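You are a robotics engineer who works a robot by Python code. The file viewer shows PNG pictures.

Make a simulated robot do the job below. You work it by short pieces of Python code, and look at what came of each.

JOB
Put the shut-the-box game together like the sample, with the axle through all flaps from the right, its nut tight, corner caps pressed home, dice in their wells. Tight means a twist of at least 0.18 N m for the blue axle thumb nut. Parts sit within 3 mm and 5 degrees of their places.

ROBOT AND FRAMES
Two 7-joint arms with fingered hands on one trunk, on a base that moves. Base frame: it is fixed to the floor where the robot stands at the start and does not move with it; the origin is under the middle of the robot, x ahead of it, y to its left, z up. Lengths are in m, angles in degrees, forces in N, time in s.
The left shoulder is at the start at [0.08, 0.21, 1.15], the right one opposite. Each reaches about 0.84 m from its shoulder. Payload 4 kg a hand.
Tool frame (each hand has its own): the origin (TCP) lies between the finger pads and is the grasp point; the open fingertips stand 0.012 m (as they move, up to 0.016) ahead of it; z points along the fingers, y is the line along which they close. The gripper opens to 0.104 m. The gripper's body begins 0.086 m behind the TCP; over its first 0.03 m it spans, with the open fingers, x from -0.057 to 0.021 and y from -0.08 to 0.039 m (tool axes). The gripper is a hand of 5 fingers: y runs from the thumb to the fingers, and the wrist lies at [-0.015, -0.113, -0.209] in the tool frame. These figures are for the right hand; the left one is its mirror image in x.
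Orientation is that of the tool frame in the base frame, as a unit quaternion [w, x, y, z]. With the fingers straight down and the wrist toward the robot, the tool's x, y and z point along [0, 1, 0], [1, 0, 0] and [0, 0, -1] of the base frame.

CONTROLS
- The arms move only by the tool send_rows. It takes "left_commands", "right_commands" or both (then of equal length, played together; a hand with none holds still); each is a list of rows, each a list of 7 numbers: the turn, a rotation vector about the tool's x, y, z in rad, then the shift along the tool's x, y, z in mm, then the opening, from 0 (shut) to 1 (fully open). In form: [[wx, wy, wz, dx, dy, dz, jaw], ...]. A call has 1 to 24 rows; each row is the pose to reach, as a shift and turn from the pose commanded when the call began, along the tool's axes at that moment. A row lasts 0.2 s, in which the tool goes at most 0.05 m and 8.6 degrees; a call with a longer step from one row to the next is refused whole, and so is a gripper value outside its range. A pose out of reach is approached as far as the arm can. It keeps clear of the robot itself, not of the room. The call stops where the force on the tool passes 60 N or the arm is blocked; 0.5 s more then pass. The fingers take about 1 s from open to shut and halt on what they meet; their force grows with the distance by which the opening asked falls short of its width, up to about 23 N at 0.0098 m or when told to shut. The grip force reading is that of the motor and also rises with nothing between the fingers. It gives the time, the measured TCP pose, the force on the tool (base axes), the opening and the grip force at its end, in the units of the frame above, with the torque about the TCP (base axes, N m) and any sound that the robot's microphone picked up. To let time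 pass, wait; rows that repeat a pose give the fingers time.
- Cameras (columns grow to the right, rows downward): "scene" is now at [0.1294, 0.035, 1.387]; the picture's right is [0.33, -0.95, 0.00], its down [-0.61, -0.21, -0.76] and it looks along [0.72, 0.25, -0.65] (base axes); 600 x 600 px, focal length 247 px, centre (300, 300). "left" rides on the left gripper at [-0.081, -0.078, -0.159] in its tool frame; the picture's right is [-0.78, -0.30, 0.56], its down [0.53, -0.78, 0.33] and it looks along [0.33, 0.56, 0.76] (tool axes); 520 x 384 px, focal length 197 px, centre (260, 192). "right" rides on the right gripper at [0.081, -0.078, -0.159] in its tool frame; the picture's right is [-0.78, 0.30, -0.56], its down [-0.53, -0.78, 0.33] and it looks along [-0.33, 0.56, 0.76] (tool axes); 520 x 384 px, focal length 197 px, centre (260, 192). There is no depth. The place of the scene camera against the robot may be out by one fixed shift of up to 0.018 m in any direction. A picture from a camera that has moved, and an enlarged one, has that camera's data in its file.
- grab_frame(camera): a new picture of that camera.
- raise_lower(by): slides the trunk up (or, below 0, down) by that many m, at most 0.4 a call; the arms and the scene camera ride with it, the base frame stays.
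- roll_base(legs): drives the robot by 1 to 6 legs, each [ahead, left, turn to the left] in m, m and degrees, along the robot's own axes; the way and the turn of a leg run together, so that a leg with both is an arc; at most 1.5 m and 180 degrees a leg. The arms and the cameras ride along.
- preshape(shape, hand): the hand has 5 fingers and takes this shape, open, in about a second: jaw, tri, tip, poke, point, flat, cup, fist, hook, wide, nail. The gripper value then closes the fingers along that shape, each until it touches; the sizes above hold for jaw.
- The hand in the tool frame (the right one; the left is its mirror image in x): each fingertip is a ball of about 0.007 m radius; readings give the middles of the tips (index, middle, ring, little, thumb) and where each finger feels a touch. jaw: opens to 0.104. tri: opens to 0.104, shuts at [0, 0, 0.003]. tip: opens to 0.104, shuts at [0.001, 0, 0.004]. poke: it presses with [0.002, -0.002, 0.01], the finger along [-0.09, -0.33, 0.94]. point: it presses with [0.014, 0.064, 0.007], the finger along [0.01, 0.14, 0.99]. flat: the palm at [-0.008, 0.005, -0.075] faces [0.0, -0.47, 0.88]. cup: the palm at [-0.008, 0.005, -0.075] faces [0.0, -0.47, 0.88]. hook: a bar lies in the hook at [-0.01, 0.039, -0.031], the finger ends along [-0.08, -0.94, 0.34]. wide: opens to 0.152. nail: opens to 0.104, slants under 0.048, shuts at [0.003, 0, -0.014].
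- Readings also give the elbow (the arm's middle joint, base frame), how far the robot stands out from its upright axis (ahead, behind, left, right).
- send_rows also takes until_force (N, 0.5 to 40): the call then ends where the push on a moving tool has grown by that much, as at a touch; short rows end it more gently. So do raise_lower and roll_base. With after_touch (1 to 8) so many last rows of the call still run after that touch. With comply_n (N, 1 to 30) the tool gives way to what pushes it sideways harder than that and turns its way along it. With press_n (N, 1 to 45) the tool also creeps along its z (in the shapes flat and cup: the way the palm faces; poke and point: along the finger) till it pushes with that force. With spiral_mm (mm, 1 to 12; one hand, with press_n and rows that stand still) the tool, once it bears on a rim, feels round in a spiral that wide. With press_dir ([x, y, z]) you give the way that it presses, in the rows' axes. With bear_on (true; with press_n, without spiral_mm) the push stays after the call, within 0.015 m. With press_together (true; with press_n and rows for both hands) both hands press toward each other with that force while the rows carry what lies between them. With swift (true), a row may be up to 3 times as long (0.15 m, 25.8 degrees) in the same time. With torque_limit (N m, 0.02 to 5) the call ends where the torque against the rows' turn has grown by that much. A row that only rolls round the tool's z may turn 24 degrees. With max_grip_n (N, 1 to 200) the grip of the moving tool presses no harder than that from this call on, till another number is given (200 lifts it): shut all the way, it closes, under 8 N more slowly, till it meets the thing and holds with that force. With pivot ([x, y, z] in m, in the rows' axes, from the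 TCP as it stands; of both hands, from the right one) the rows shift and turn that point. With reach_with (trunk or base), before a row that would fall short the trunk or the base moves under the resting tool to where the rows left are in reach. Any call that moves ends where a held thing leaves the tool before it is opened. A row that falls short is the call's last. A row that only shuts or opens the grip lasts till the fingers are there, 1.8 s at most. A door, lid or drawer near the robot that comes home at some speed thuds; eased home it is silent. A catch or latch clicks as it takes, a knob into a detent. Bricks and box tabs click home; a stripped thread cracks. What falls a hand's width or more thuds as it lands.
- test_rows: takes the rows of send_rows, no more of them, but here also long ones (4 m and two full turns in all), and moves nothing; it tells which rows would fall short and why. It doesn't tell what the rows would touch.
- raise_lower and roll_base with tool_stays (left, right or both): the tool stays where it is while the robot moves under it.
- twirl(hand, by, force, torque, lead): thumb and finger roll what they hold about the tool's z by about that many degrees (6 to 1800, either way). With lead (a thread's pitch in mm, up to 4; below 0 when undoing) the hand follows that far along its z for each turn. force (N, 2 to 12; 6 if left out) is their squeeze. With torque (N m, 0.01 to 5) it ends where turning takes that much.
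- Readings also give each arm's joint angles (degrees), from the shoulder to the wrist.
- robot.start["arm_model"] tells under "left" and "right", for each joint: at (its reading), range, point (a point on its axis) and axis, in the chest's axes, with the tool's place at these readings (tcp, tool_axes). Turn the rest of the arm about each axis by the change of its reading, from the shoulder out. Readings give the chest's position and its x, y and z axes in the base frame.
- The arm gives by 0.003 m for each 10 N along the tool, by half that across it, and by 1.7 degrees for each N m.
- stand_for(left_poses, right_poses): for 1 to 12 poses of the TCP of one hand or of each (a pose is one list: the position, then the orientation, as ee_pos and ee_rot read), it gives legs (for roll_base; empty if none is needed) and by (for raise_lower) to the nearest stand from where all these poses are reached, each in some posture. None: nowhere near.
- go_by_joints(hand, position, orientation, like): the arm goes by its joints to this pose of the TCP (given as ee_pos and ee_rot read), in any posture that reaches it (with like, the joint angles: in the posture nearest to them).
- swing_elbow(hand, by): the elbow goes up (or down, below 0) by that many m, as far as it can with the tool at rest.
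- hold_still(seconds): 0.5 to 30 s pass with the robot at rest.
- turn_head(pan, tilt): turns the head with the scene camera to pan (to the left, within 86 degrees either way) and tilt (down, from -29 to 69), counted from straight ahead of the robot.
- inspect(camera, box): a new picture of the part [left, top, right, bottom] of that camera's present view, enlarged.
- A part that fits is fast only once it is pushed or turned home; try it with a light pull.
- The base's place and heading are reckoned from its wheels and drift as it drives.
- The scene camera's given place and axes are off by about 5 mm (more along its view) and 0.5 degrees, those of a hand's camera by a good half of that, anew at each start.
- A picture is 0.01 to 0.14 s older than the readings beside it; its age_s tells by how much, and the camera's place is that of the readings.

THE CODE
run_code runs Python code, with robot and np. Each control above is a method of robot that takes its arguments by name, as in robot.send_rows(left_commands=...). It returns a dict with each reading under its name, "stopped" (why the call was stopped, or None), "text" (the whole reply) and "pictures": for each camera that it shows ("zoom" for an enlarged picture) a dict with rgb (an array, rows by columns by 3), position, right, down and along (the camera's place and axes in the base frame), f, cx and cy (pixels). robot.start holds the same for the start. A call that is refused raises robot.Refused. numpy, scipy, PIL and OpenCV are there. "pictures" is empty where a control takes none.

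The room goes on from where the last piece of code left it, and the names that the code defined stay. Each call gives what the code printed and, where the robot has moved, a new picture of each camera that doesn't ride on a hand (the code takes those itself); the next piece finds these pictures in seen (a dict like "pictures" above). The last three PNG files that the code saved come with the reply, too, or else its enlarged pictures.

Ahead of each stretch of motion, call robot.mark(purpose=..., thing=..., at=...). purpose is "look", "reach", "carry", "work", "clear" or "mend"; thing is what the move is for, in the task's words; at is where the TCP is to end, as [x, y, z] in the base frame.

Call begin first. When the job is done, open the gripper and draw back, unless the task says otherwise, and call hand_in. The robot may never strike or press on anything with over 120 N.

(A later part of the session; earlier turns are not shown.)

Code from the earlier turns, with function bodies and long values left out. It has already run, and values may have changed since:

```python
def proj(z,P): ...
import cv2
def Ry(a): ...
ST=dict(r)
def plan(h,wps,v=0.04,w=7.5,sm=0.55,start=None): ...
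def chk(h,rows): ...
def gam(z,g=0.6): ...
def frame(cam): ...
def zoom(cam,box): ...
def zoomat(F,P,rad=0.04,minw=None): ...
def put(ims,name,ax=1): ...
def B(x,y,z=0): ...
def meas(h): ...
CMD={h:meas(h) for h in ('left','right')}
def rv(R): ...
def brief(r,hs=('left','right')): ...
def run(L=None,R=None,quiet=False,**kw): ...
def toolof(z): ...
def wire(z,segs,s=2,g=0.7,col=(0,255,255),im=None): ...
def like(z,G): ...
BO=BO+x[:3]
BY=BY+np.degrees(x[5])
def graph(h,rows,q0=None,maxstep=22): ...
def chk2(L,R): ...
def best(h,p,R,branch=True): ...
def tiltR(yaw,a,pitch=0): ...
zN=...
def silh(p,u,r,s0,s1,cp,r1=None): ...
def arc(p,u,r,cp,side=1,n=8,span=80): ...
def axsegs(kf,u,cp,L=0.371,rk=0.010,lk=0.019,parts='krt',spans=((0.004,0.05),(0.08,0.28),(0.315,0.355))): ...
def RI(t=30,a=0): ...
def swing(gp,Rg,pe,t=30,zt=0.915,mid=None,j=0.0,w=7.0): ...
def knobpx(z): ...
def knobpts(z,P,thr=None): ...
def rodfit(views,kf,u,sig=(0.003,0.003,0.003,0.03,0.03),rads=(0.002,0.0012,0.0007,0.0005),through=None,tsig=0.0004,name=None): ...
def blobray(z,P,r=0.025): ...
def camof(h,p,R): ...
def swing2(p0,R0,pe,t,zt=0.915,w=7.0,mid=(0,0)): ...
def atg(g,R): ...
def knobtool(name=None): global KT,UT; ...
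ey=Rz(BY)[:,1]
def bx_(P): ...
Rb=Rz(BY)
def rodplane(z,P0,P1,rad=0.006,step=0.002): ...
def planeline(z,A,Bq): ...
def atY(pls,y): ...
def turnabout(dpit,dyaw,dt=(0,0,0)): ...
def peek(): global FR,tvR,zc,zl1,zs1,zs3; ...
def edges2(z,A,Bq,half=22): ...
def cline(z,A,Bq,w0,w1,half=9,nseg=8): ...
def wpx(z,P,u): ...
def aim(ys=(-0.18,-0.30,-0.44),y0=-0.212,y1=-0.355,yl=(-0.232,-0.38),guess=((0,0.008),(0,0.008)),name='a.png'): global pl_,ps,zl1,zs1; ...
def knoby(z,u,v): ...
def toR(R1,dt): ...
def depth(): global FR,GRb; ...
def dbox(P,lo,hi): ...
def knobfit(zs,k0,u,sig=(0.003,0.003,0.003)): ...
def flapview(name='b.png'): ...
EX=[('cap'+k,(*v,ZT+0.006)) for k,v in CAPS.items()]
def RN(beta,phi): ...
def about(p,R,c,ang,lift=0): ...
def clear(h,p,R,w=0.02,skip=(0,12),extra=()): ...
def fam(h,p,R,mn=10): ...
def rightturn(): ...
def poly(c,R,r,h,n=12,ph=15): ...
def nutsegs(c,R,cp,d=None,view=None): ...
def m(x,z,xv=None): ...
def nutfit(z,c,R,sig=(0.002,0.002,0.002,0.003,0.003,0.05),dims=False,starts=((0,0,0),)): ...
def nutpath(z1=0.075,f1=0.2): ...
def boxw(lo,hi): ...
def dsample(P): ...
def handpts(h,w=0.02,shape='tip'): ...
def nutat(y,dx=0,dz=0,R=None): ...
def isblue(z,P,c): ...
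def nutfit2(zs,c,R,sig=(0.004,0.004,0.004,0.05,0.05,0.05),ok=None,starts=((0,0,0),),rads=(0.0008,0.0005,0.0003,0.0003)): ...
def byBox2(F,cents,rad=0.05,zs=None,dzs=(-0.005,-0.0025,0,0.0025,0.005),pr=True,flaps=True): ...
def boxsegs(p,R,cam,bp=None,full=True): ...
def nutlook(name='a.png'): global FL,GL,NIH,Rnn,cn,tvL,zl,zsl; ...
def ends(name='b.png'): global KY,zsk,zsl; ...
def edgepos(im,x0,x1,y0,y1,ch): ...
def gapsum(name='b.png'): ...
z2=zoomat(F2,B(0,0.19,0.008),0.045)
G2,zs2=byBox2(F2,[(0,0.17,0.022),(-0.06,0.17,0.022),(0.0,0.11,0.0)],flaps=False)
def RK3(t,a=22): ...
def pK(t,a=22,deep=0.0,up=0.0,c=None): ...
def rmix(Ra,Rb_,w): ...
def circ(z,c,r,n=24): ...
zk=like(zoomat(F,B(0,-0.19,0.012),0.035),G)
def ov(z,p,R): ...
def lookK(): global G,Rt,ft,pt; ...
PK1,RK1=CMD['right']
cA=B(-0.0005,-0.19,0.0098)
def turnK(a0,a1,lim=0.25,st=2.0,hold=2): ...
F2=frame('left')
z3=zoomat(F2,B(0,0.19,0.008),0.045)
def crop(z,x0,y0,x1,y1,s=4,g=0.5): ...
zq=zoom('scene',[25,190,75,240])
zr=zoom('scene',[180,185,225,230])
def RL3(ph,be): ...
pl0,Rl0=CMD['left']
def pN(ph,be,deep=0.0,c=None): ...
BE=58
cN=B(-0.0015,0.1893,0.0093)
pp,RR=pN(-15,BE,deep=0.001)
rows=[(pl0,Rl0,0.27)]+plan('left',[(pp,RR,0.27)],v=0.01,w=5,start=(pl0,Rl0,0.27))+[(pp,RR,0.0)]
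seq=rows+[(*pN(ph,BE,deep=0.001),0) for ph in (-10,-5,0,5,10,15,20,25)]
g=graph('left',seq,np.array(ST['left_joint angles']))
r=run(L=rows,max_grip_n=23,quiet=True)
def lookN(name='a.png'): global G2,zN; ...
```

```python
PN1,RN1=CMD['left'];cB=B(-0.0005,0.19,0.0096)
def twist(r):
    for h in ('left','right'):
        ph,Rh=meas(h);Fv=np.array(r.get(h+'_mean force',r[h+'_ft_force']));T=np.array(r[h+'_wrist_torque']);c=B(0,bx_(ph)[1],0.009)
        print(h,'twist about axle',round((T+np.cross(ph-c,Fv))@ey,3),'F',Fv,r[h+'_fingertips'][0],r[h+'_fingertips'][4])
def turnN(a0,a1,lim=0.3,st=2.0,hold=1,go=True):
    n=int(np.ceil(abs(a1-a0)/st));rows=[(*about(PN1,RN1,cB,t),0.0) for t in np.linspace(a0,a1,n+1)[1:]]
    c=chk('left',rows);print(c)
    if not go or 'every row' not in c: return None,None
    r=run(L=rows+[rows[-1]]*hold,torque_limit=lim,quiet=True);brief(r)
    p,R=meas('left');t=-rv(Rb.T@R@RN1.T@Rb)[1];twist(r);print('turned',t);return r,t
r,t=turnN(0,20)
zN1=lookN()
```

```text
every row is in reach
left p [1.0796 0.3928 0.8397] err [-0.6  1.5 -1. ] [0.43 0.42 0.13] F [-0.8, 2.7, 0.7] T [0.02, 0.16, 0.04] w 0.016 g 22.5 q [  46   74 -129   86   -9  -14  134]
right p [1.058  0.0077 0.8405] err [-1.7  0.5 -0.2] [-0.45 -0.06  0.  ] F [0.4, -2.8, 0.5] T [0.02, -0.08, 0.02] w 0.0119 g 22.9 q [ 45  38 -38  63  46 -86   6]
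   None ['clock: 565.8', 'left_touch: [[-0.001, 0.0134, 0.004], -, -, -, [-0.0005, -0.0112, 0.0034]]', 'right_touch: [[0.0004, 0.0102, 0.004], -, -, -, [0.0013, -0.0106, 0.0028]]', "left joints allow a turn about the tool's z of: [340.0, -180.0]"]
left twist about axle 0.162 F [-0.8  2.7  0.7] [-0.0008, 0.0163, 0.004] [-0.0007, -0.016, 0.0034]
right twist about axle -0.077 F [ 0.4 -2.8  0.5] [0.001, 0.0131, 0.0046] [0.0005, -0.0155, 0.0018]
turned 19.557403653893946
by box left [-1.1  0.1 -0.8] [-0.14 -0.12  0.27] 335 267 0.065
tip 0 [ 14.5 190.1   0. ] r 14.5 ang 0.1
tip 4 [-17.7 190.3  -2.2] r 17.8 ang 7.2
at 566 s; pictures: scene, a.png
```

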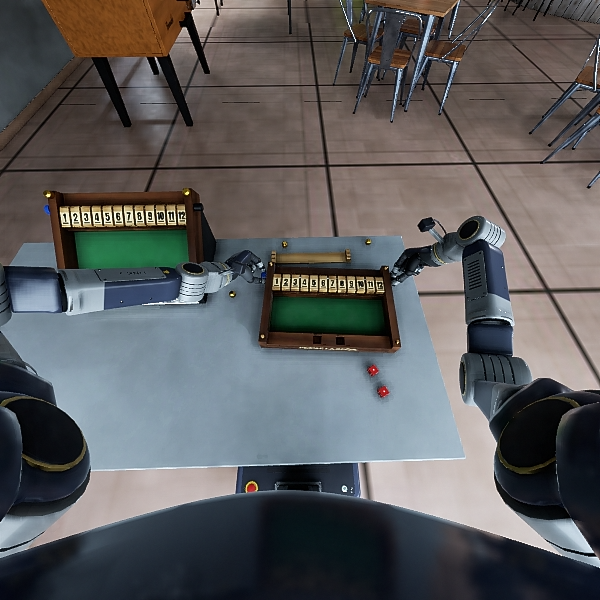

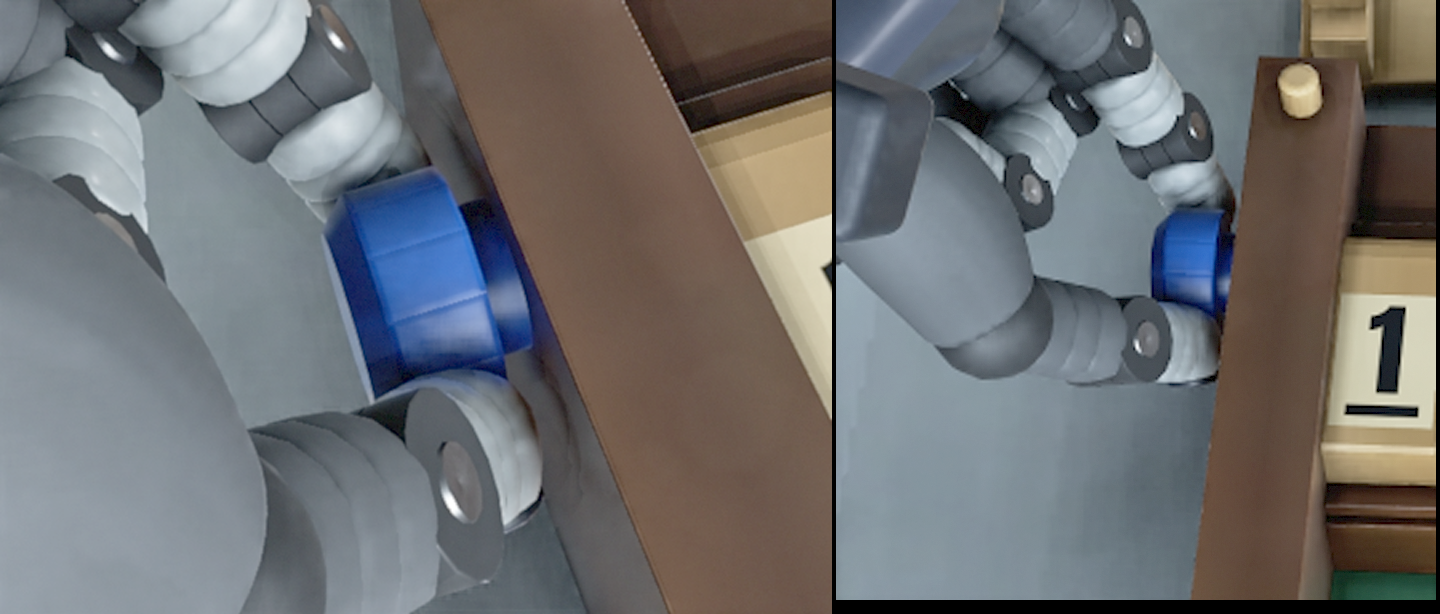

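```python
print([clear('left',*about(PN1,RN1,cB,t),0.024) for t in (30,40,46)])
r,t=turnN(20,46,lim=0.16)
print(r['left_elbow'])
zN2=lookN()
```

```text
[{'box': 7, 'peg': 13}, {'table': 26, 'box': 8, 'peg': 13}, {'table': 23, 'box': 8, 'peg': 14}]
every row is in reach
left p [1.0787 0.3929 0.8391] err [-1.2  1.6 -1.1] [ 0.42  0.9  -0.09] F [-3.7, 1.4, 0.0] T [0.04, 0.26, -0.03] w 0.0164 g 22.8 q [  80   31 -112   84  -58    2  116]
right p [1.058  0.0079 0.8405] err [-1.7  0.7 -0.2] [-0.52  0.02  0.04] F [2.3, -2.8, -0.5] T [-0.01, -0.05, 0.01] w 0.013 g 23.3 q [ 44  38 -38  63  46 -86   6]
   None ['clock: 570.3', 'left_touch: [[0.0001, 0.0135, 0.0026], -, -, -, [-0.0014, -0.0125, 0.0025]]', 'right_touch: [[0.0008, 0.0103, 0.0042], -, -, -, [0.0006, -0.01, 0.0031]]', "left joints allow a turn about the tool's z of: [290.0, -180.0]"]
left twist about axle 0.262 F [-3.7  1.4  0. ] [0.0, 0.0158, 0.0043] [-0.0015, -0.0162, 0.0028]
right twist about axle -0.049 F [ 2.3 -2.8 -0.5] [0.001, 0.0131, 0.0046] [0.0005, -0.0155, 0.0018]
turned 45.082032630855025
[0.6462, 0.6699, 1.0]
by box left [-2.4 -0.1 -0.3] [-0.07  0.13  0.26] 259 241 0.033
tip 0 [ 13.1 190.5   5.8] r 14.3 ang 23.9
tip 4 [-15.7 190.1  -8.5] r 17.8 ang 28.4
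at 570 s; pictures: scene, a.png
```

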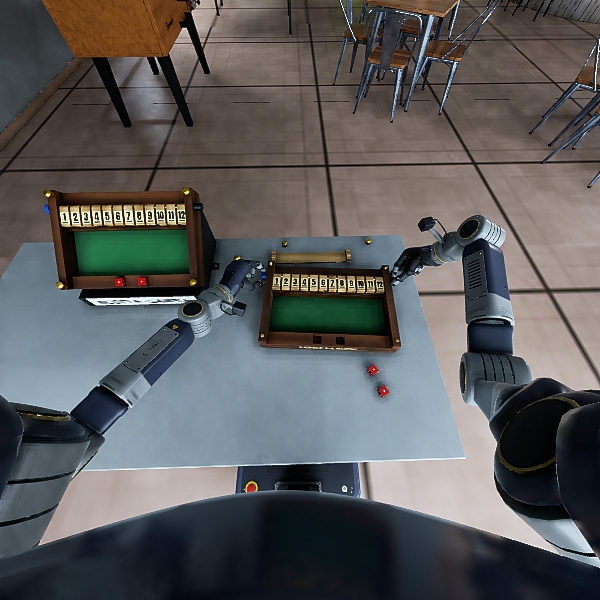

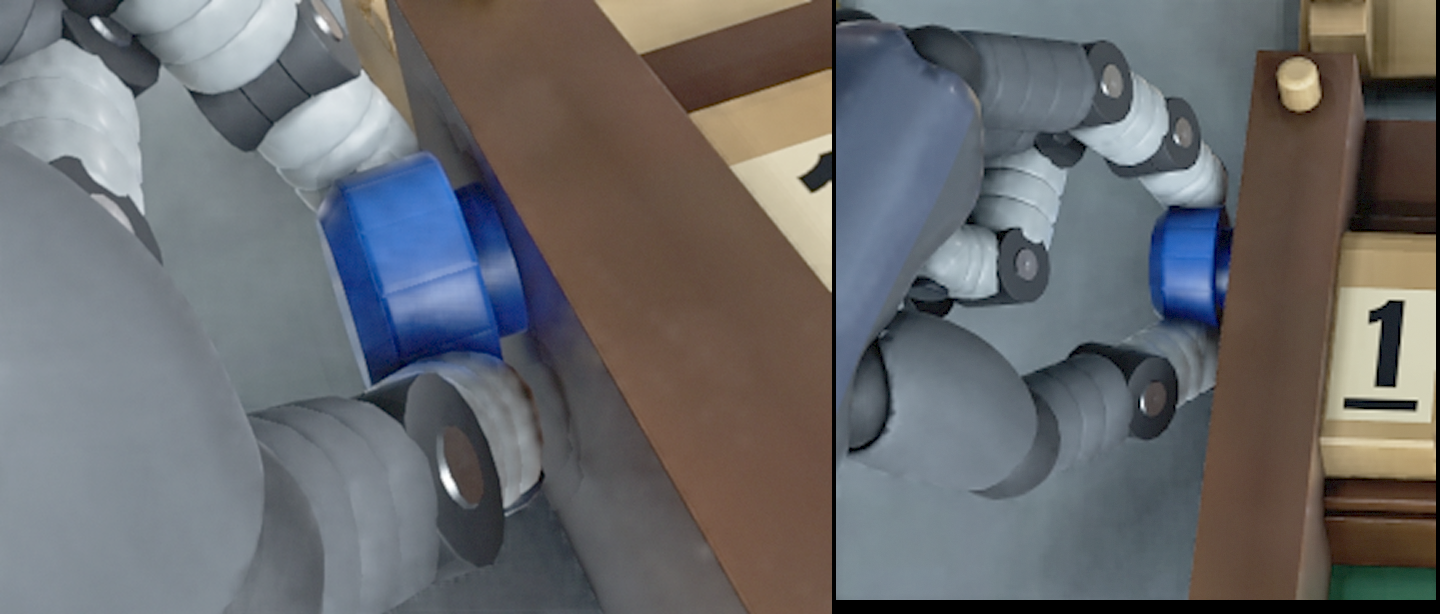

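```python
rows=[(*about(PN1,RN1,cB,t),j) for t,j in ((45,0.28),(42,0.28),(36,0.28),(29,0.28),(23,0.27),(20,0.26),(20,0.0))]
print(chk('left',rows))
r=run(L=rows,quiet=True,max_grip_n=23);brief(r);twist(r)
zN3=lookN('c.png')
r,t=turnN(20,46,lim=0.36)
zN4=lookN()
```

```text
every row is in reach
left p [1.0804 0.392  0.8396] err [ 0.2  0.7 -1.1] [0.34 0.19 0.2 ] F [-0.1, 0.9, -0.9] T [-0.02, -0.05, 0.09] w 0.0196 g 23.3 q [  46   74 -128   86   -9  -14  134]
right p [1.0582 0.008  0.8405] err [-1.5  0.8 -0.2] [-0.44  0.09  0.04] F [0.9, -3.0, -0.2] T [0.0, -0.04, -0.02] w 0.0131 g 23.2 q [ 45  38 -38  64  46 -86   6]
   None ['clock: 573.6', 'left_touch: [[-0.0021, 0.012, 0.0035], -, -, -, [-0.0004, -0.0121, 0.0029]]', 'right_touch: [[0.0008, 0.0097, 0.0042], -, -, -, [0.0012, -0.0103, 0.0034]]', "left joints allow a turn about the tool's z of: [340.0, -180.0]"]
left twist about axle -0.052 F [-0.1  0.9 -0.9] [-0.0017, 0.0159, 0.0045] [0.0005, -0.0172, 0.0031]
right twist about axle -0.039 F [ 0.9 -3.  -0.2] [0.001, 0.0131, 0.0046] [0.0009, -0.0153, 0.0027]
by box left [-0.6 -1.5  0.4] [-0.13 -0.17  0.24] 239 201 0.055
tip 0 [ 17.6 189.    1.5] r 17.7 ang 4.9
tip 4 [-15.4 191.4  -1.4] r 15.4 ang 5.3
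every row is in reach
left p [1.0795 0.3927 0.8401] err [-0.4  1.4 -0.1] [ 0.54  0.54 -0.05] F [-4.3, 0.1, -0.4] T [0.03, 0.24, -0.07] w 0.0182 g 22.3 q [  81   30 -112   84  -60    2  116]
right p [1.0588 0.0068 0.8412] err [-0.9 -0.4  0.5] [-0.44  0.09  0.04] F [2.7, -1.3, -0.4] T [0.02, -0.06, 0.01] w 0.013 g 22.7 q [ 44  38 -38  63  46 -86   6]
   None ['clock: 578.5', 'left_touch: [[0.0004, 0.0127, 0.0031], -, -, -, [-0.0019, -0.0106, 0.003]]', 'right_touch: [[0.0009, 0.0096, 0.0043], -, -, -, [-0.0002, -0.0094, 0.0029]]', "left joints allow a turn about the tool's z of: [290.0, -180.0]"]
left twist about axle 0.237 F [-4.3  0.1 -0.4] [0.0006, 0.016, 0.0028] [-0.0024, -0.0166, 0.0022]
right twist about axle -0.054 F [ 2.7 -1.3 -0.4] [0.0001, 0.0132, 0.0044] [0.0007, -0.0147, 0.0015]
turned 45.43263375826689
by box left [-0.6 -1.1 -1.1] [-0.17  0.08  0.25] 290 268 0.031
tip 0 [ 12.5 191.6   6.6] r 14.2 ang 28.0
tip 4 [-16.7 189.4  -8.1] r 18.5 ang 25.8
at 579 s; pictures: scene, c.png, a.png
```

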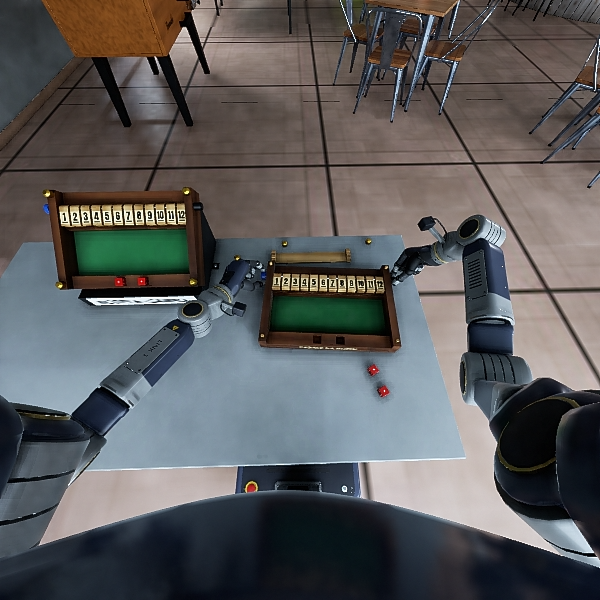

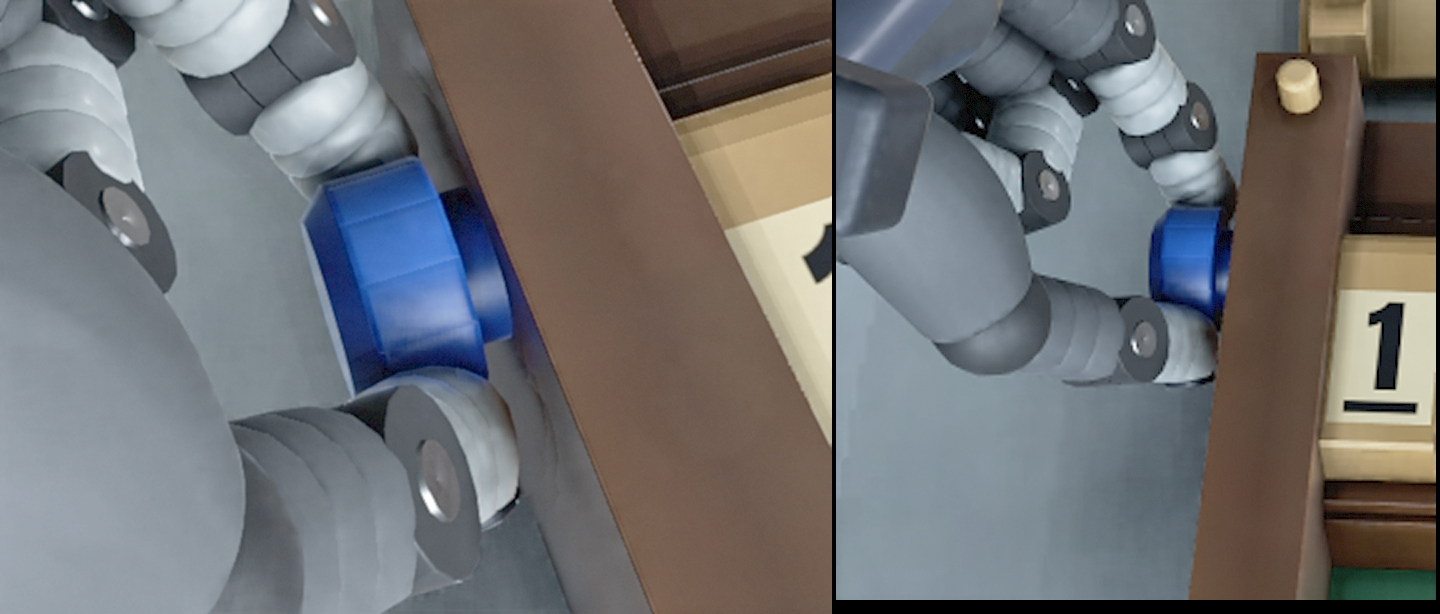

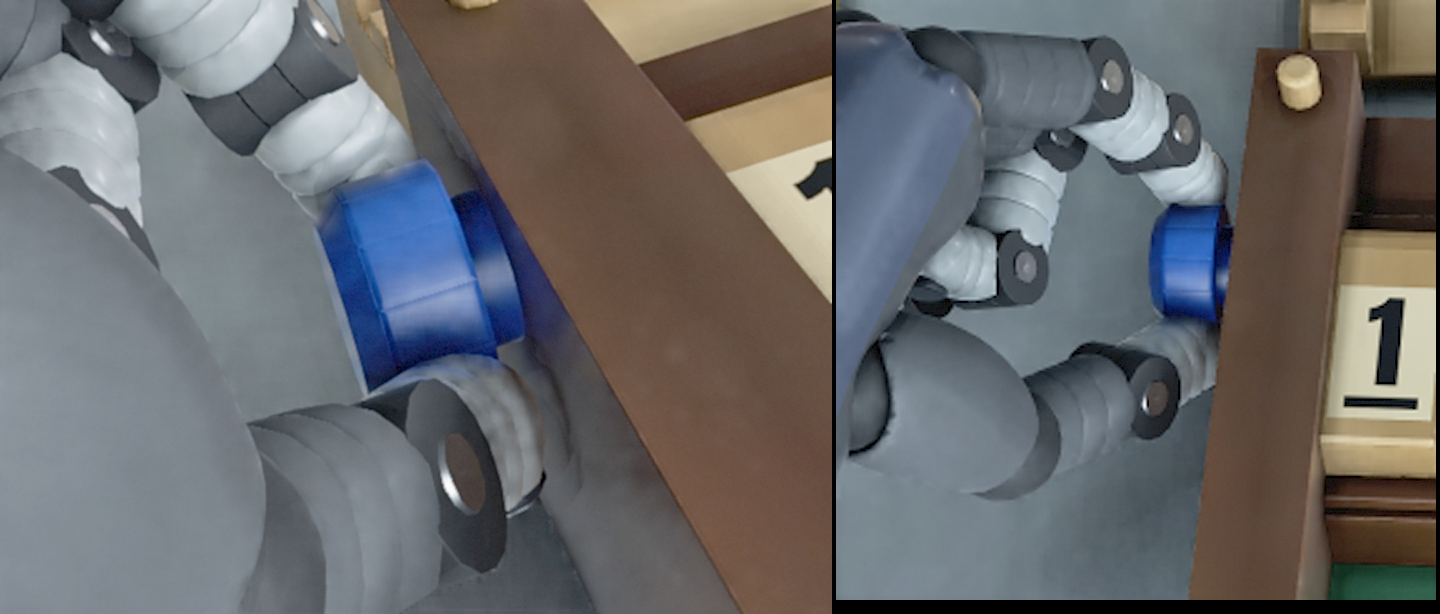

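```python
F=frame('right');Gk,_=byBox2(F,[(0,-0.17,0.022),(-0.06,-0.17,0.022),(0.0,-0.11,0.0)],flaps=False,dzs=(-0.003,0),pr=False)
zk2=[like(zoomat(F,B(0,-0.19,0.008),0.012),Gk) for _ in range(4)]
def unwrap(z,r=0.0098,y0=-0.199,y1=-0.180,c=(0,0.008),a0=-130,a1=90):
    a=np.radians(np.linspace(a0,a1,660));y=np.linspace(y0,y1,330)
    Aa,Y=np.meshgrid(a,y,indexing='ij');Pb=np.stack([c[0]+r*np.sin(Aa),Y,c[1]+r*np.cos(Aa)],-1);P=Pb@Rb.T+BO
    n=np.stack([np.sin(Aa),0*Aa,np.cos(Aa)],-1)@Rb.T;vis=((z['position']-P)*n).sum(-1)>0
    uv=proj(z,P.reshape(-1,3)).reshape(*Aa.shape,2).astype(np.float32)-0.5
    im=cv2.remap(z['rgb'].astype(np.float32),uv[...,0],uv[...,1],cv2.INTER_CUBIC);im[~vis]=0;return im
u1=unwrap(zk);u2=np.mean([unwrap(z) for z in zk2],0)
def enh(u):
    g=u.mean(-1);d=(g-cv2.GaussianBlur(g,(0,0),20))/(cv2.GaussianBlur(g,(0,0),20)+6);return np.repeat(np.clip(128+d*500,0,255).astype(np.uint8)[...,None],3,-1)
g8=lambda u:(255*(np.clip(u,0,255)/255)**0.45).astype(np.uint8)
put([g8(u1),g8(u2),enh(u1),enh(u2)],'a.png')
```

```text
by box right [ 1.8 -2.3  9.6] [-0.13 -0.15  0.23] 153 144 0.043
at 579 s; pictures: a.png
```

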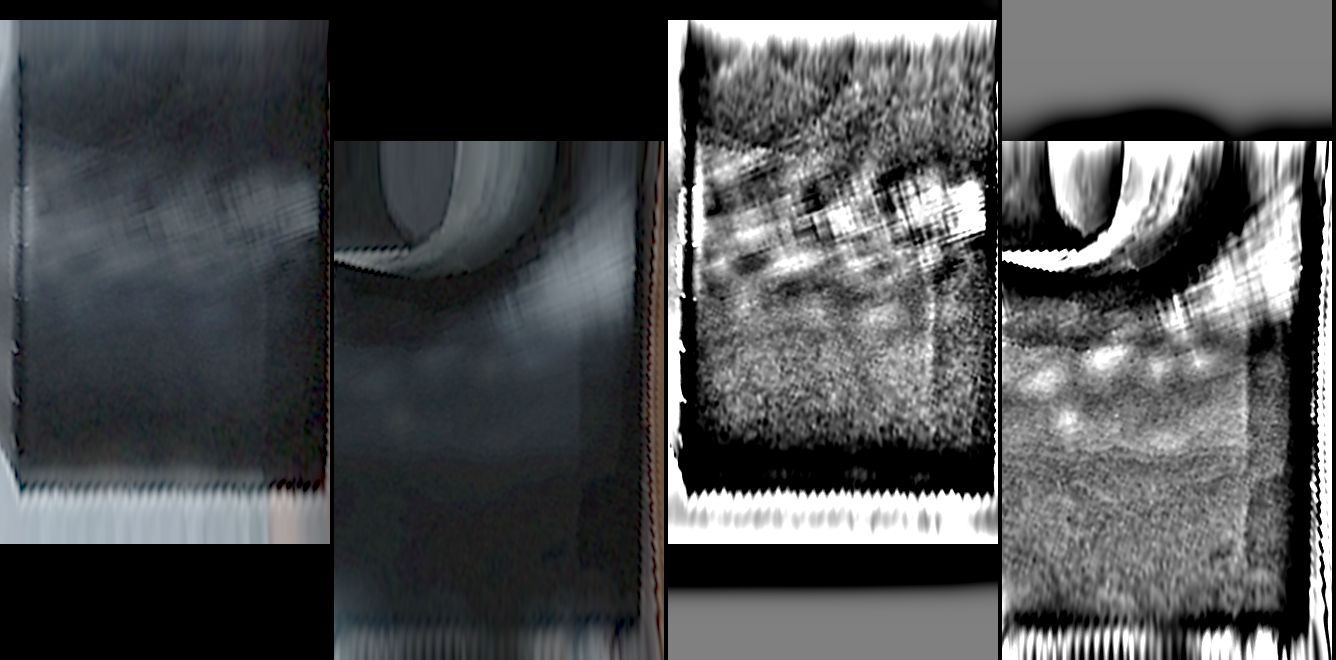

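```python
print(EX)
print([clear('left',*about(PN1,RN1,cB,t),0.024,extra=EX) for t in (46,50,55)])
L=[(*about(PN1,RN1,cB,t),0.0) for t in (47.5,49,50.5,52,53.5,55,55)]
Rr=[(*about(PK1,RK1,cA,t),0.0) for t in (-40,-38,-36,-34,-33,-33,-33)]
print(chk2(L,Rr))
zs0=[zoom('scene',[252,266,270,284]) for _ in range(3)]
```

```text
[('capA', (1.037, 0.483, np.float64(0.806467527699896))), ('capB', (1.168, 0.48, np.float64(0.806467527699896))), ('capC', (1.225, 0.33, np.float64(0.806467527699896))), ('capD', (1.2355, 0.047, np.float64(0.806467527699896)))]
[{'table': 23, 'box': 8, 'peg': 14}, {'table': 21, 'box': 8, 'peg': 15}, {'table': 18, 'box': 8, 'peg': 17}]
['every row is in reach', 'left fingertips at the last pose, as now bent (base frame): [[1.095, 0.39, 0.847], [1.051, 0.432, 0.874], [1.053, 0.45, 0.87], [1.055, 0.462, 0.867], [1.068, 0.391, 0.829]]']
at 579 s; pictures: scene, 1815_zoom.png, 1816_zoom.png, 1817_zoom.png
```

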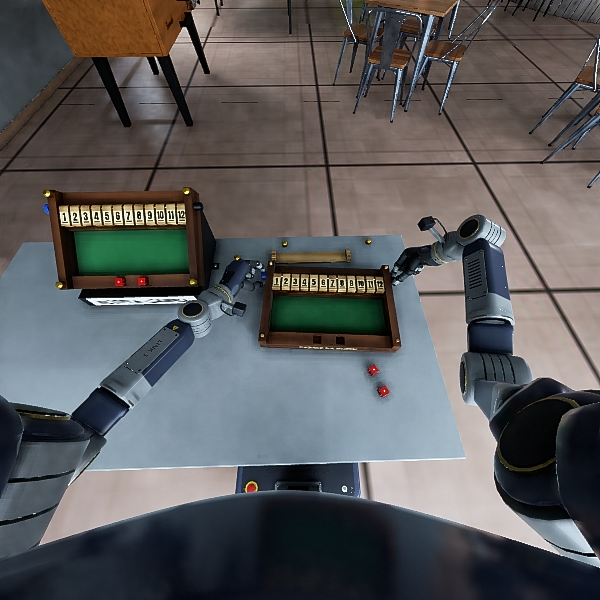

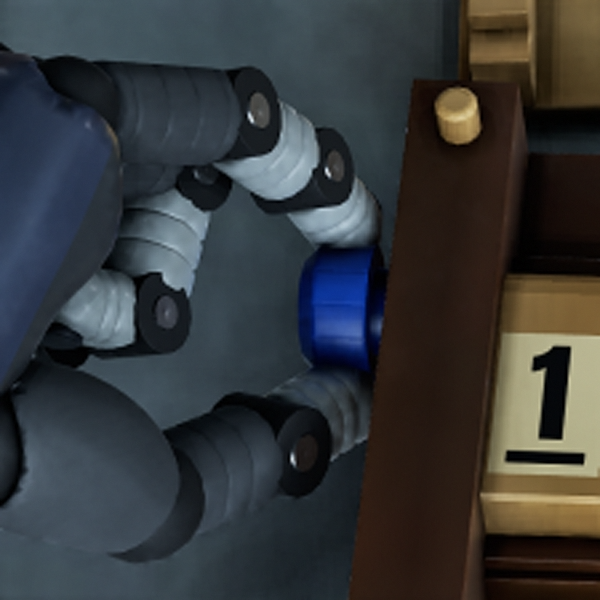

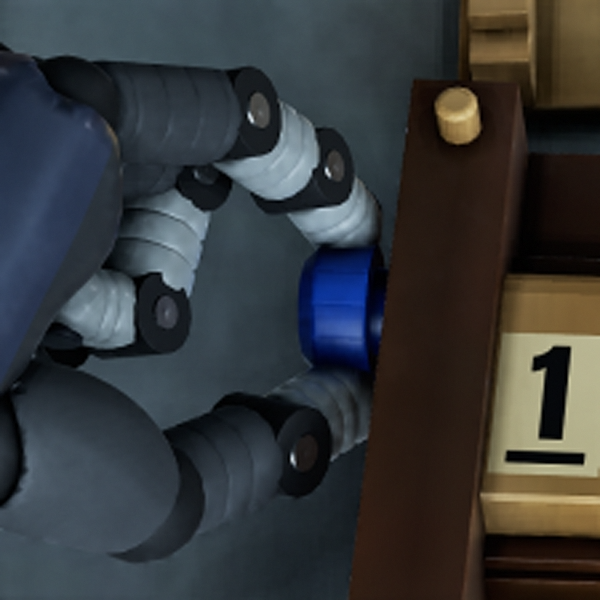

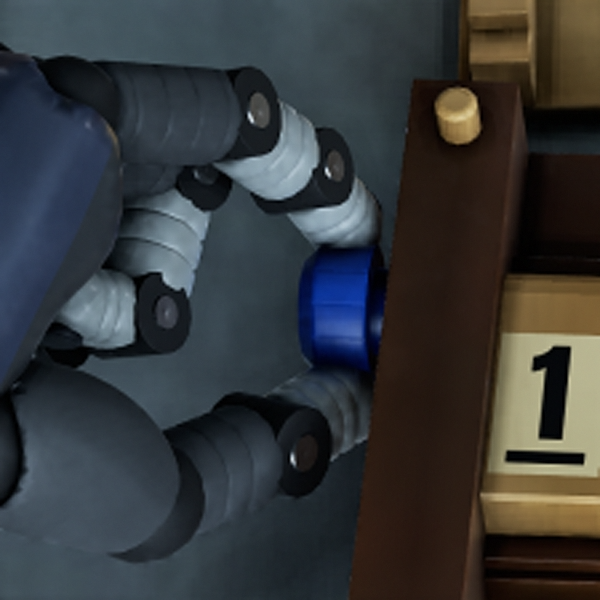

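```python
r=run(L=L,R=Rr,quiet=True);brief(r);twist(r)
zs1=[zoom('scene',[252,266,270,284]) for _ in range(3)]
def avg(zs): return dict(zs[0],rgb=np.mean([z['rgb'] for z in zs],0).astype(np.uint8))
put([crop(avg(zs0),270,220,420,400,s=4,g=0.5),crop(avg(zs1),270,220,420,400,s=4,g=0.5)],'b.png')
zN5=lookN()
```

```text
left p [1.0795 0.3925 0.8404] err [-0.4  1.1  0.4] [0.63 0.74 0.17] F [-4.6, 0.3, 0.6] T [0.02, 0.28, -0.02] w 0.0182 g 23.1 q [ 103   13 -114   79  -58   20   90]
right p [1.0572 0.0079 0.8397] err [-2.4  0.7 -0.8] [-0.03  0.3   0.02] F [-1.7, -1.5, -0.6] T [0.01, 0.11, 0.06] w 0.013 g 23.2 q [ 48  32 -37  70  45 -81   1]
   None ['clock: 580.8', 'left_touch: [[-0.001, 0.0124, 0.0031], -, -, -, [-0.0009, -0.0125, 0.0033]]', 'right_touch: [[0.0015, 0.0102, 0.0049], -, -, -, [0.0012, -0.0089, 0.0024]]', "left joints allow a turn about the tool's z of: [270.0, -110.0]", "right joints allow a turn about the tool's z of: [120.0, -70.0]"]
left twist about axle 0.277 F [-4.6  0.3  0.6] [0.0006, 0.016, 0.0028] [-0.0008, -0.0159, 0.0014]
right twist about axle 0.107 F [-1.7 -1.5 -0.6] [0.0003, 0.0138, 0.0041] [0.0009, -0.0143, 0.0016]
by box left [-1.1 -1.  -0.1] [-0.03  0.08  0.32] 283 277 0.024
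tip 0 [ 11.5 191.5   9.1] r 14.6 ang 38.3
tip 4 [-14.4 191.1  -9.6] r 17.3 ang 33.8
at 581 s; pictures: scene, b.png, a.png
```

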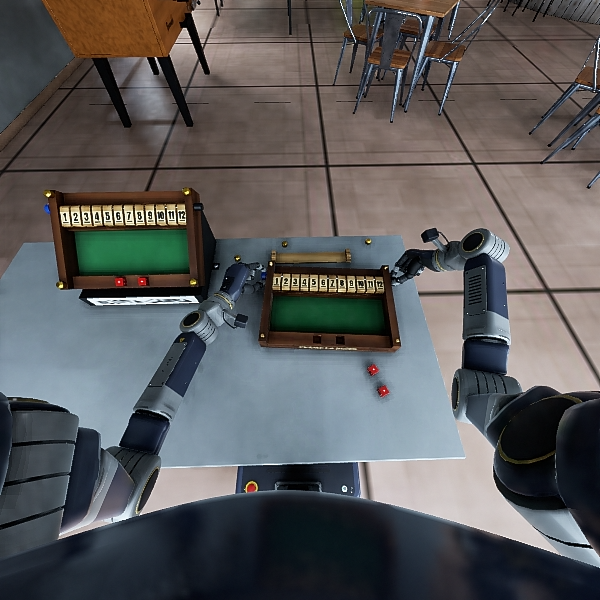

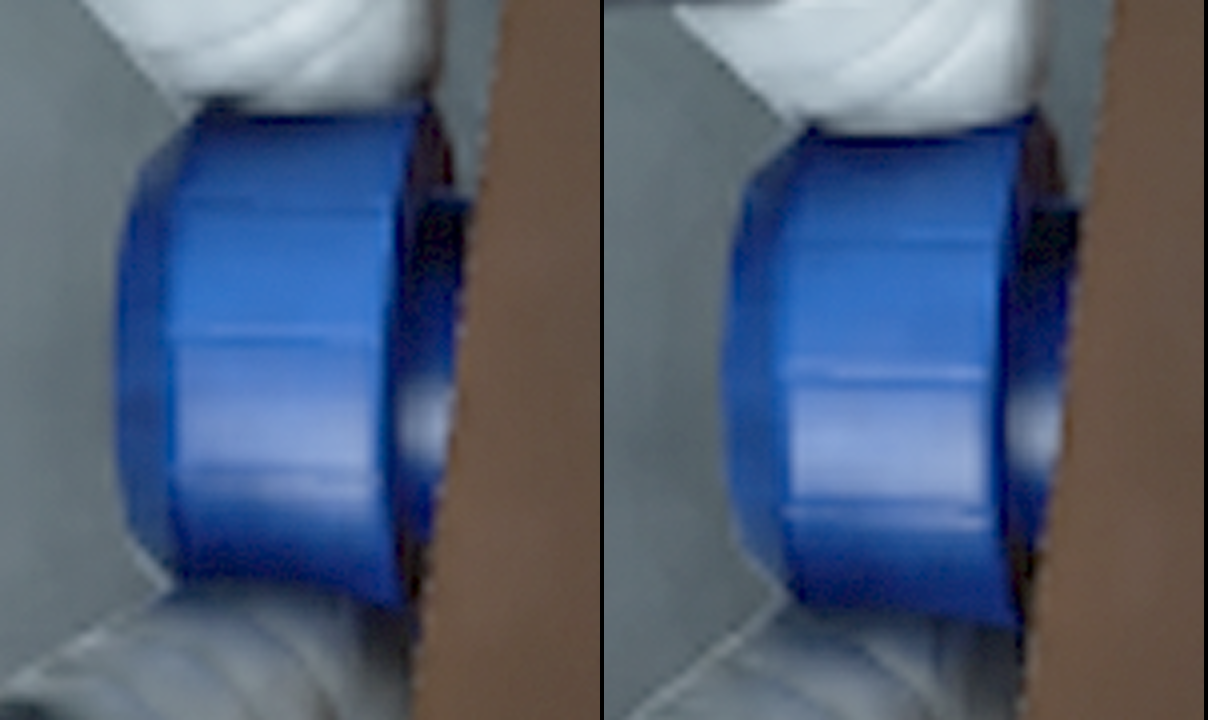

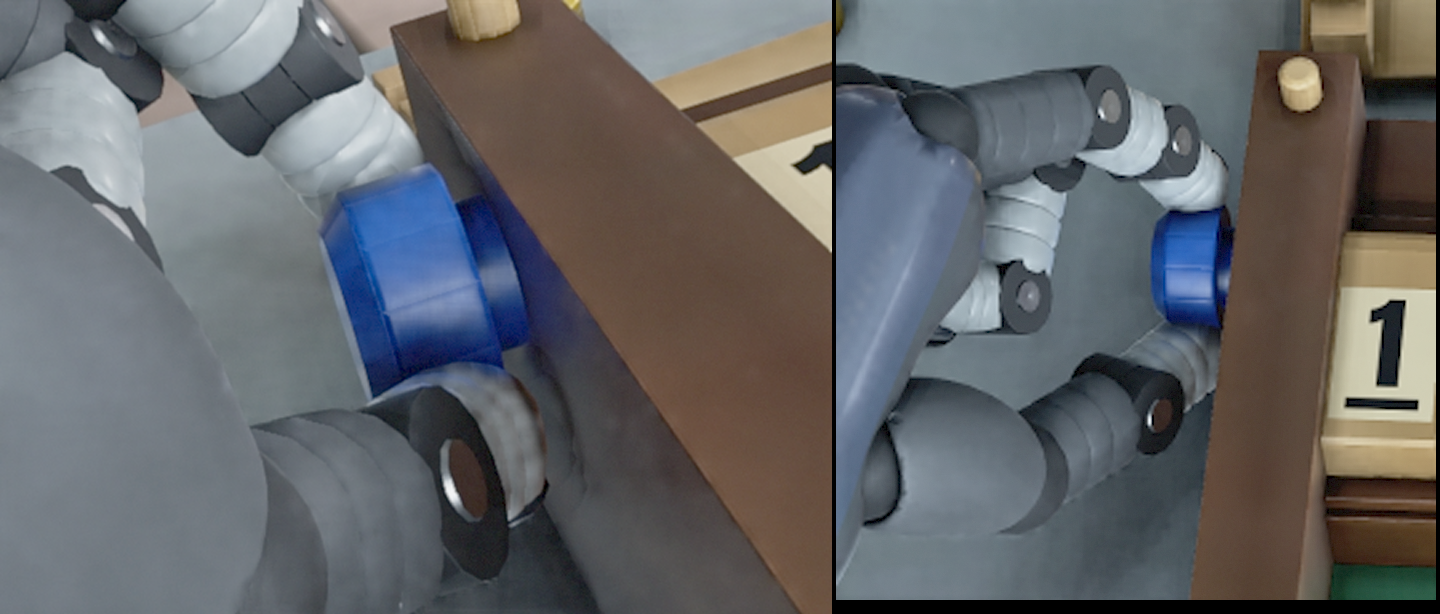

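```python
L=[(*about(PN1,RN1,cB,t),j) for t,j in ((54,0.28),(51,0.28),(45,0.28),(38,0.28),(31,0.28),(26,0.27),(24,0.26),(24,0.0))]
Rr=[(*about(PK1,RK1,cA,t),0.0) for t in (-33,-34,-36,-38,-39,-40,-40,-40)]
print(chk2(L,Rr)[0])
r=run(L=L,R=Rr,quiet=True,max_grip_n=30);brief(r);twist(r)
zs2=[zoom('scene',[252,266,270,284]) for _ in range(3)]
zN6=lookN('c.png')
r,t=turnN(24,40,lim=0.40)
zs3=[zoom('scene',[252,266,270,284]) for _ in range(3)]
zN7=lookN()
put([crop(avg(z),270,220,420,400,s=3,g=0.5) for z in (zs1,zs2,zs3)],'b.png')
```

```text
every row is in reach
left p [1.0793 0.3926 0.8401] err [-0.9  1.3 -0.6] [ 0.17 -0.05  0.14] F [-2.3, 0.1, -0.7] T [0.01, -0.06, 0.04] w 0.0235 g 22.8 q [  51   68 -125   87  -14  -15  128]
right p [1.0589 0.008  0.8399] err [-0.8  0.8 -0.7] [-0.33  0.21 -0.01] F [1.6, 1.2, -0.3] T [-0.04, -0.02, -0.03] w 0.0123 g 22.9 q [ 45  37 -37  65  45 -85   5]
   None ['clock: 583.9', 'left_touch: [[-0.0011, 0.0133, 0.004], -, -, -, [0.0, -0.012, 0.0022]]', 'right_touch: [[0.0013, 0.009, 0.0039], -, -, -, [0.0006, -0.0101, 0.0029]]', "left joints allow a turn about the tool's z of: [330.0, -170.0]", "right joints allow a turn about the tool's z of: [110.0, -60.0]"]
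left twist about axle -0.063 F [-2.3  0.1 -0.7] [-0.0005, 0.0175, 0.0028] [0.0009, -0.0172, 0.0036]
right twist about axle -0.022 F [ 1.6  1.2 -0.3] [0.0, 0.0136, 0.004] [0.0001, -0.0159, 0.0024]
by box left [ 0.4 -1.5 -2.7] [-0.13 -0.11  0.25] 295 254 0.057
tip 0 [ 15.9 190.9   1.3] r 15.9 ang 4.5
tip 4 [-18.2 191.4  -5.7] r 19.0 ang 17.3
every row is in reach
left p [1.0785 0.3937 0.8384] err [-1.5  2.4 -2. ] [0.6  0.46 0.02] F [-5.2, 1.6, -1.0] T [0.02, 0.15, -0.01] w 0.0212 g 22.7 q [  70   43 -116   86  -42   -8  117]
right p [1.0589 0.0082 0.8399] err [-0.8  1.  -0.7] [-0.42  0.14 -0.02] F [1.6, -1.1, 1.0] T [-0.01, 0.0, -0.06] w 0.0123 g 22.6 q [ 45  37 -37  65  45 -84   5]
   None ['clock: 586.0', 'left_touch: [[-0.0038, 0.0131, 0.0042], -, -, -, [-0.0033, -0.0112, 0.0024]]', 'right_touch: [[0.0015, 0.0095, 0.0036], -, -, -, [-0.0002, -0.0107, 0.0027]]', "left joints allow a turn about the tool's z of: [300.0, -170.0]"]
left twist about axle 0.152 F [-5.2  1.6 -1. ] [-0.0039, 0.0168, 0.0026] [-0.0032, -0.0151, 0.002]
right twist about axle 0.003 F [ 1.6 -1.1  1. ] [0.0, 0.0136, 0.004] [0.0001, -0.0159, 0.0024]
turned 39.50612695320254
by box left [-1.7 -0.8  0.4] [-0.12  0.13  0.22] 256 232 0.036
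tip 0 [ 12.3 189.6   7.8] r 14.5 ang 32.5
tip 4 [-16.8 190.5  -5.3] r 17.6 ang 17.5
at 586 s; pictures: scene, c.png, a.png, b.png
```

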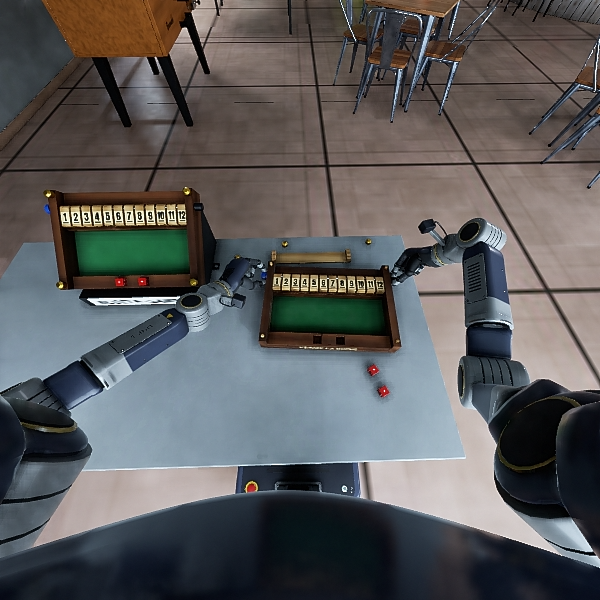

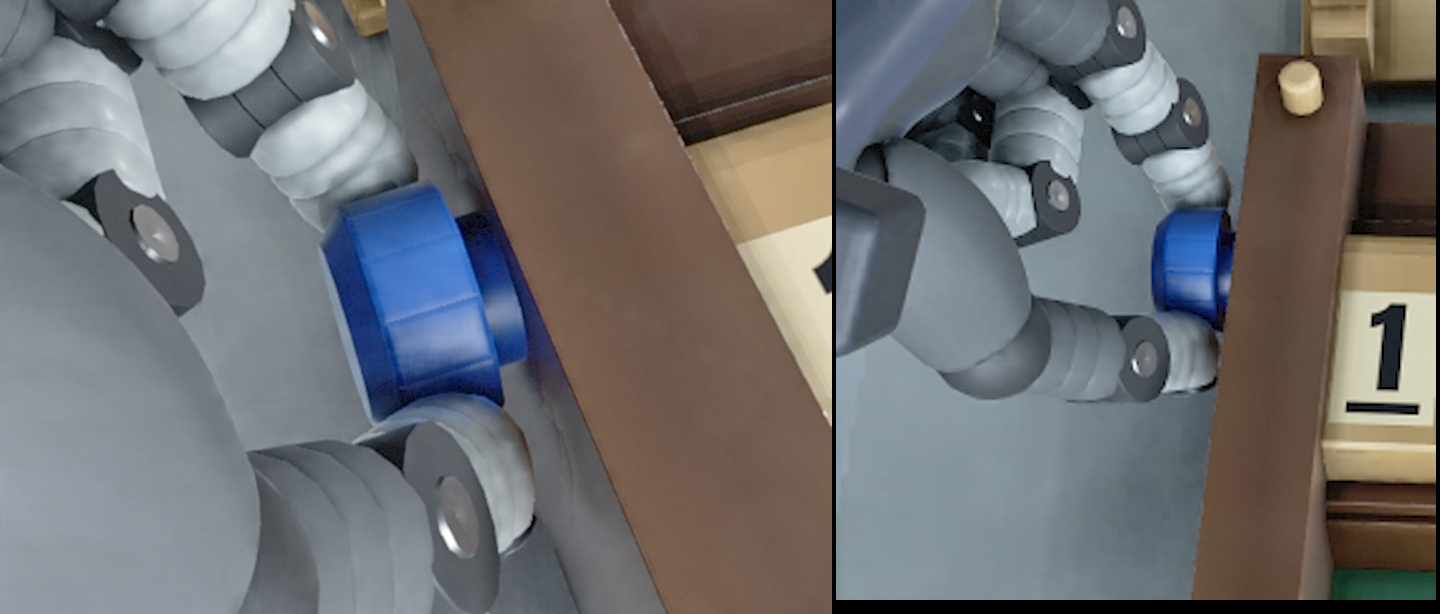

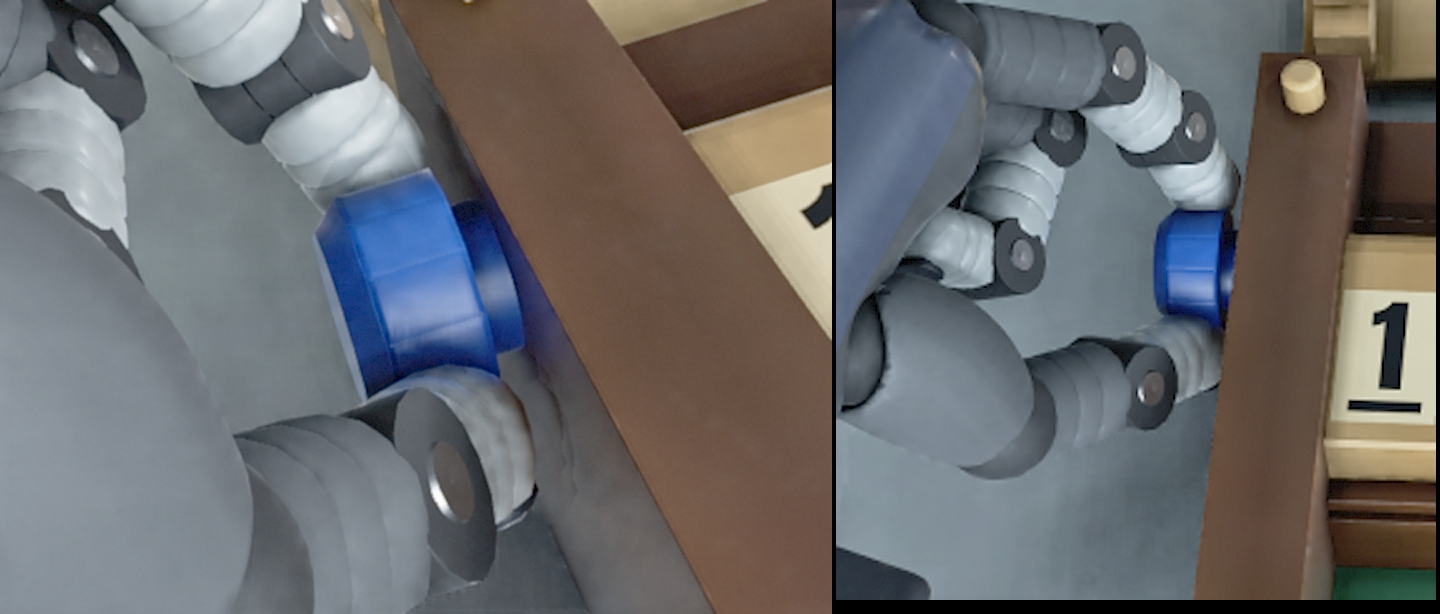

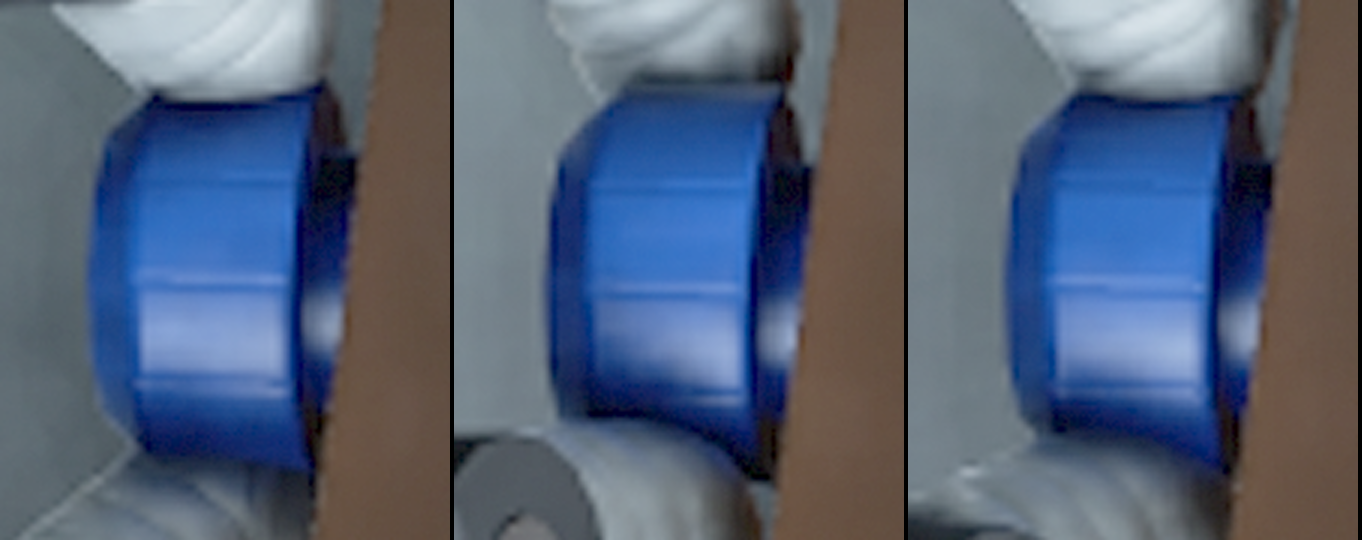

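```python
print([clear('left',*about(PN1,RN1,cB,t),0.024,extra=EX) for t in (55,60,64)])
r,t=turnN(40,58,lim=0.27)
zs4=[zoom('scene',[252,266,270,284]) for _ in range(3)]
zN8=lookN()
put([crop(avg(z),270,220,420,400,s=3,g=0.5) for z in (zs1,zs3,zs4)],'b.png')
```

```text
[{'table': 18, 'box': 8, 'peg': 17}, {'table': 16, 'box': 8, 'peg': 18}, {'table': 14, 'box': 8, 'peg': 20}]
every row is in reach
left p [1.078  0.3931 0.8383] err [-1.9  1.7 -1.6] [ 0.42  1.   -0.21] F [-8.8, -0.5, 0.1] T [0.07, 0.29, -0.15] w 0.0199 g 23.0 q [ 107   12 -116   77  -51   23   80]
right p [1.0588 0.008  0.8399] err [-0.9  0.8 -0.7] [-0.18  0.23 -0.13] F [3.3, 1.1, -0.2] T [-0.03, -0.05, -0.05] w 0.0123 g 23.5 q [ 45  37 -37  65  45 -85   5]
   None ['clock: 588.3', 'left_touch: [[0.0002, 0.0139, 0.0027], -, -, -, [-0.0032, -0.0102, 0.0031]]', 'right_touch: [[0.0014, 0.0084, 0.0042], -, -, -, [0.0005, -0.0112, 0.0019]]', "left joints allow a turn about the tool's z of: [270.0, -10.0]"]
left twist about axle 0.302 F [-8.8 -0.5  0.1] [-0.0001, 0.0181, 0.0035] [-0.0038, -0.0144, 0.001]
right twist about axle -0.05 F [ 3.3  1.1 -0.2] [0.0, 0.0136, 0.004] [0.0001, -0.0159, 0.0024]
turned 56.9828609650005
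by box left [-0.6 -0.8 -0.2] [-0.18  0.16  0.18] 222 211 0.023
tip 0 [ 12.  190.9   9.3] r 15.2 ang 37.6
tip 4 [-14.8 189.1  -9.5] r 17.6 ang 32.6
at 588 s; pictures: scene, a.png, b.png
```

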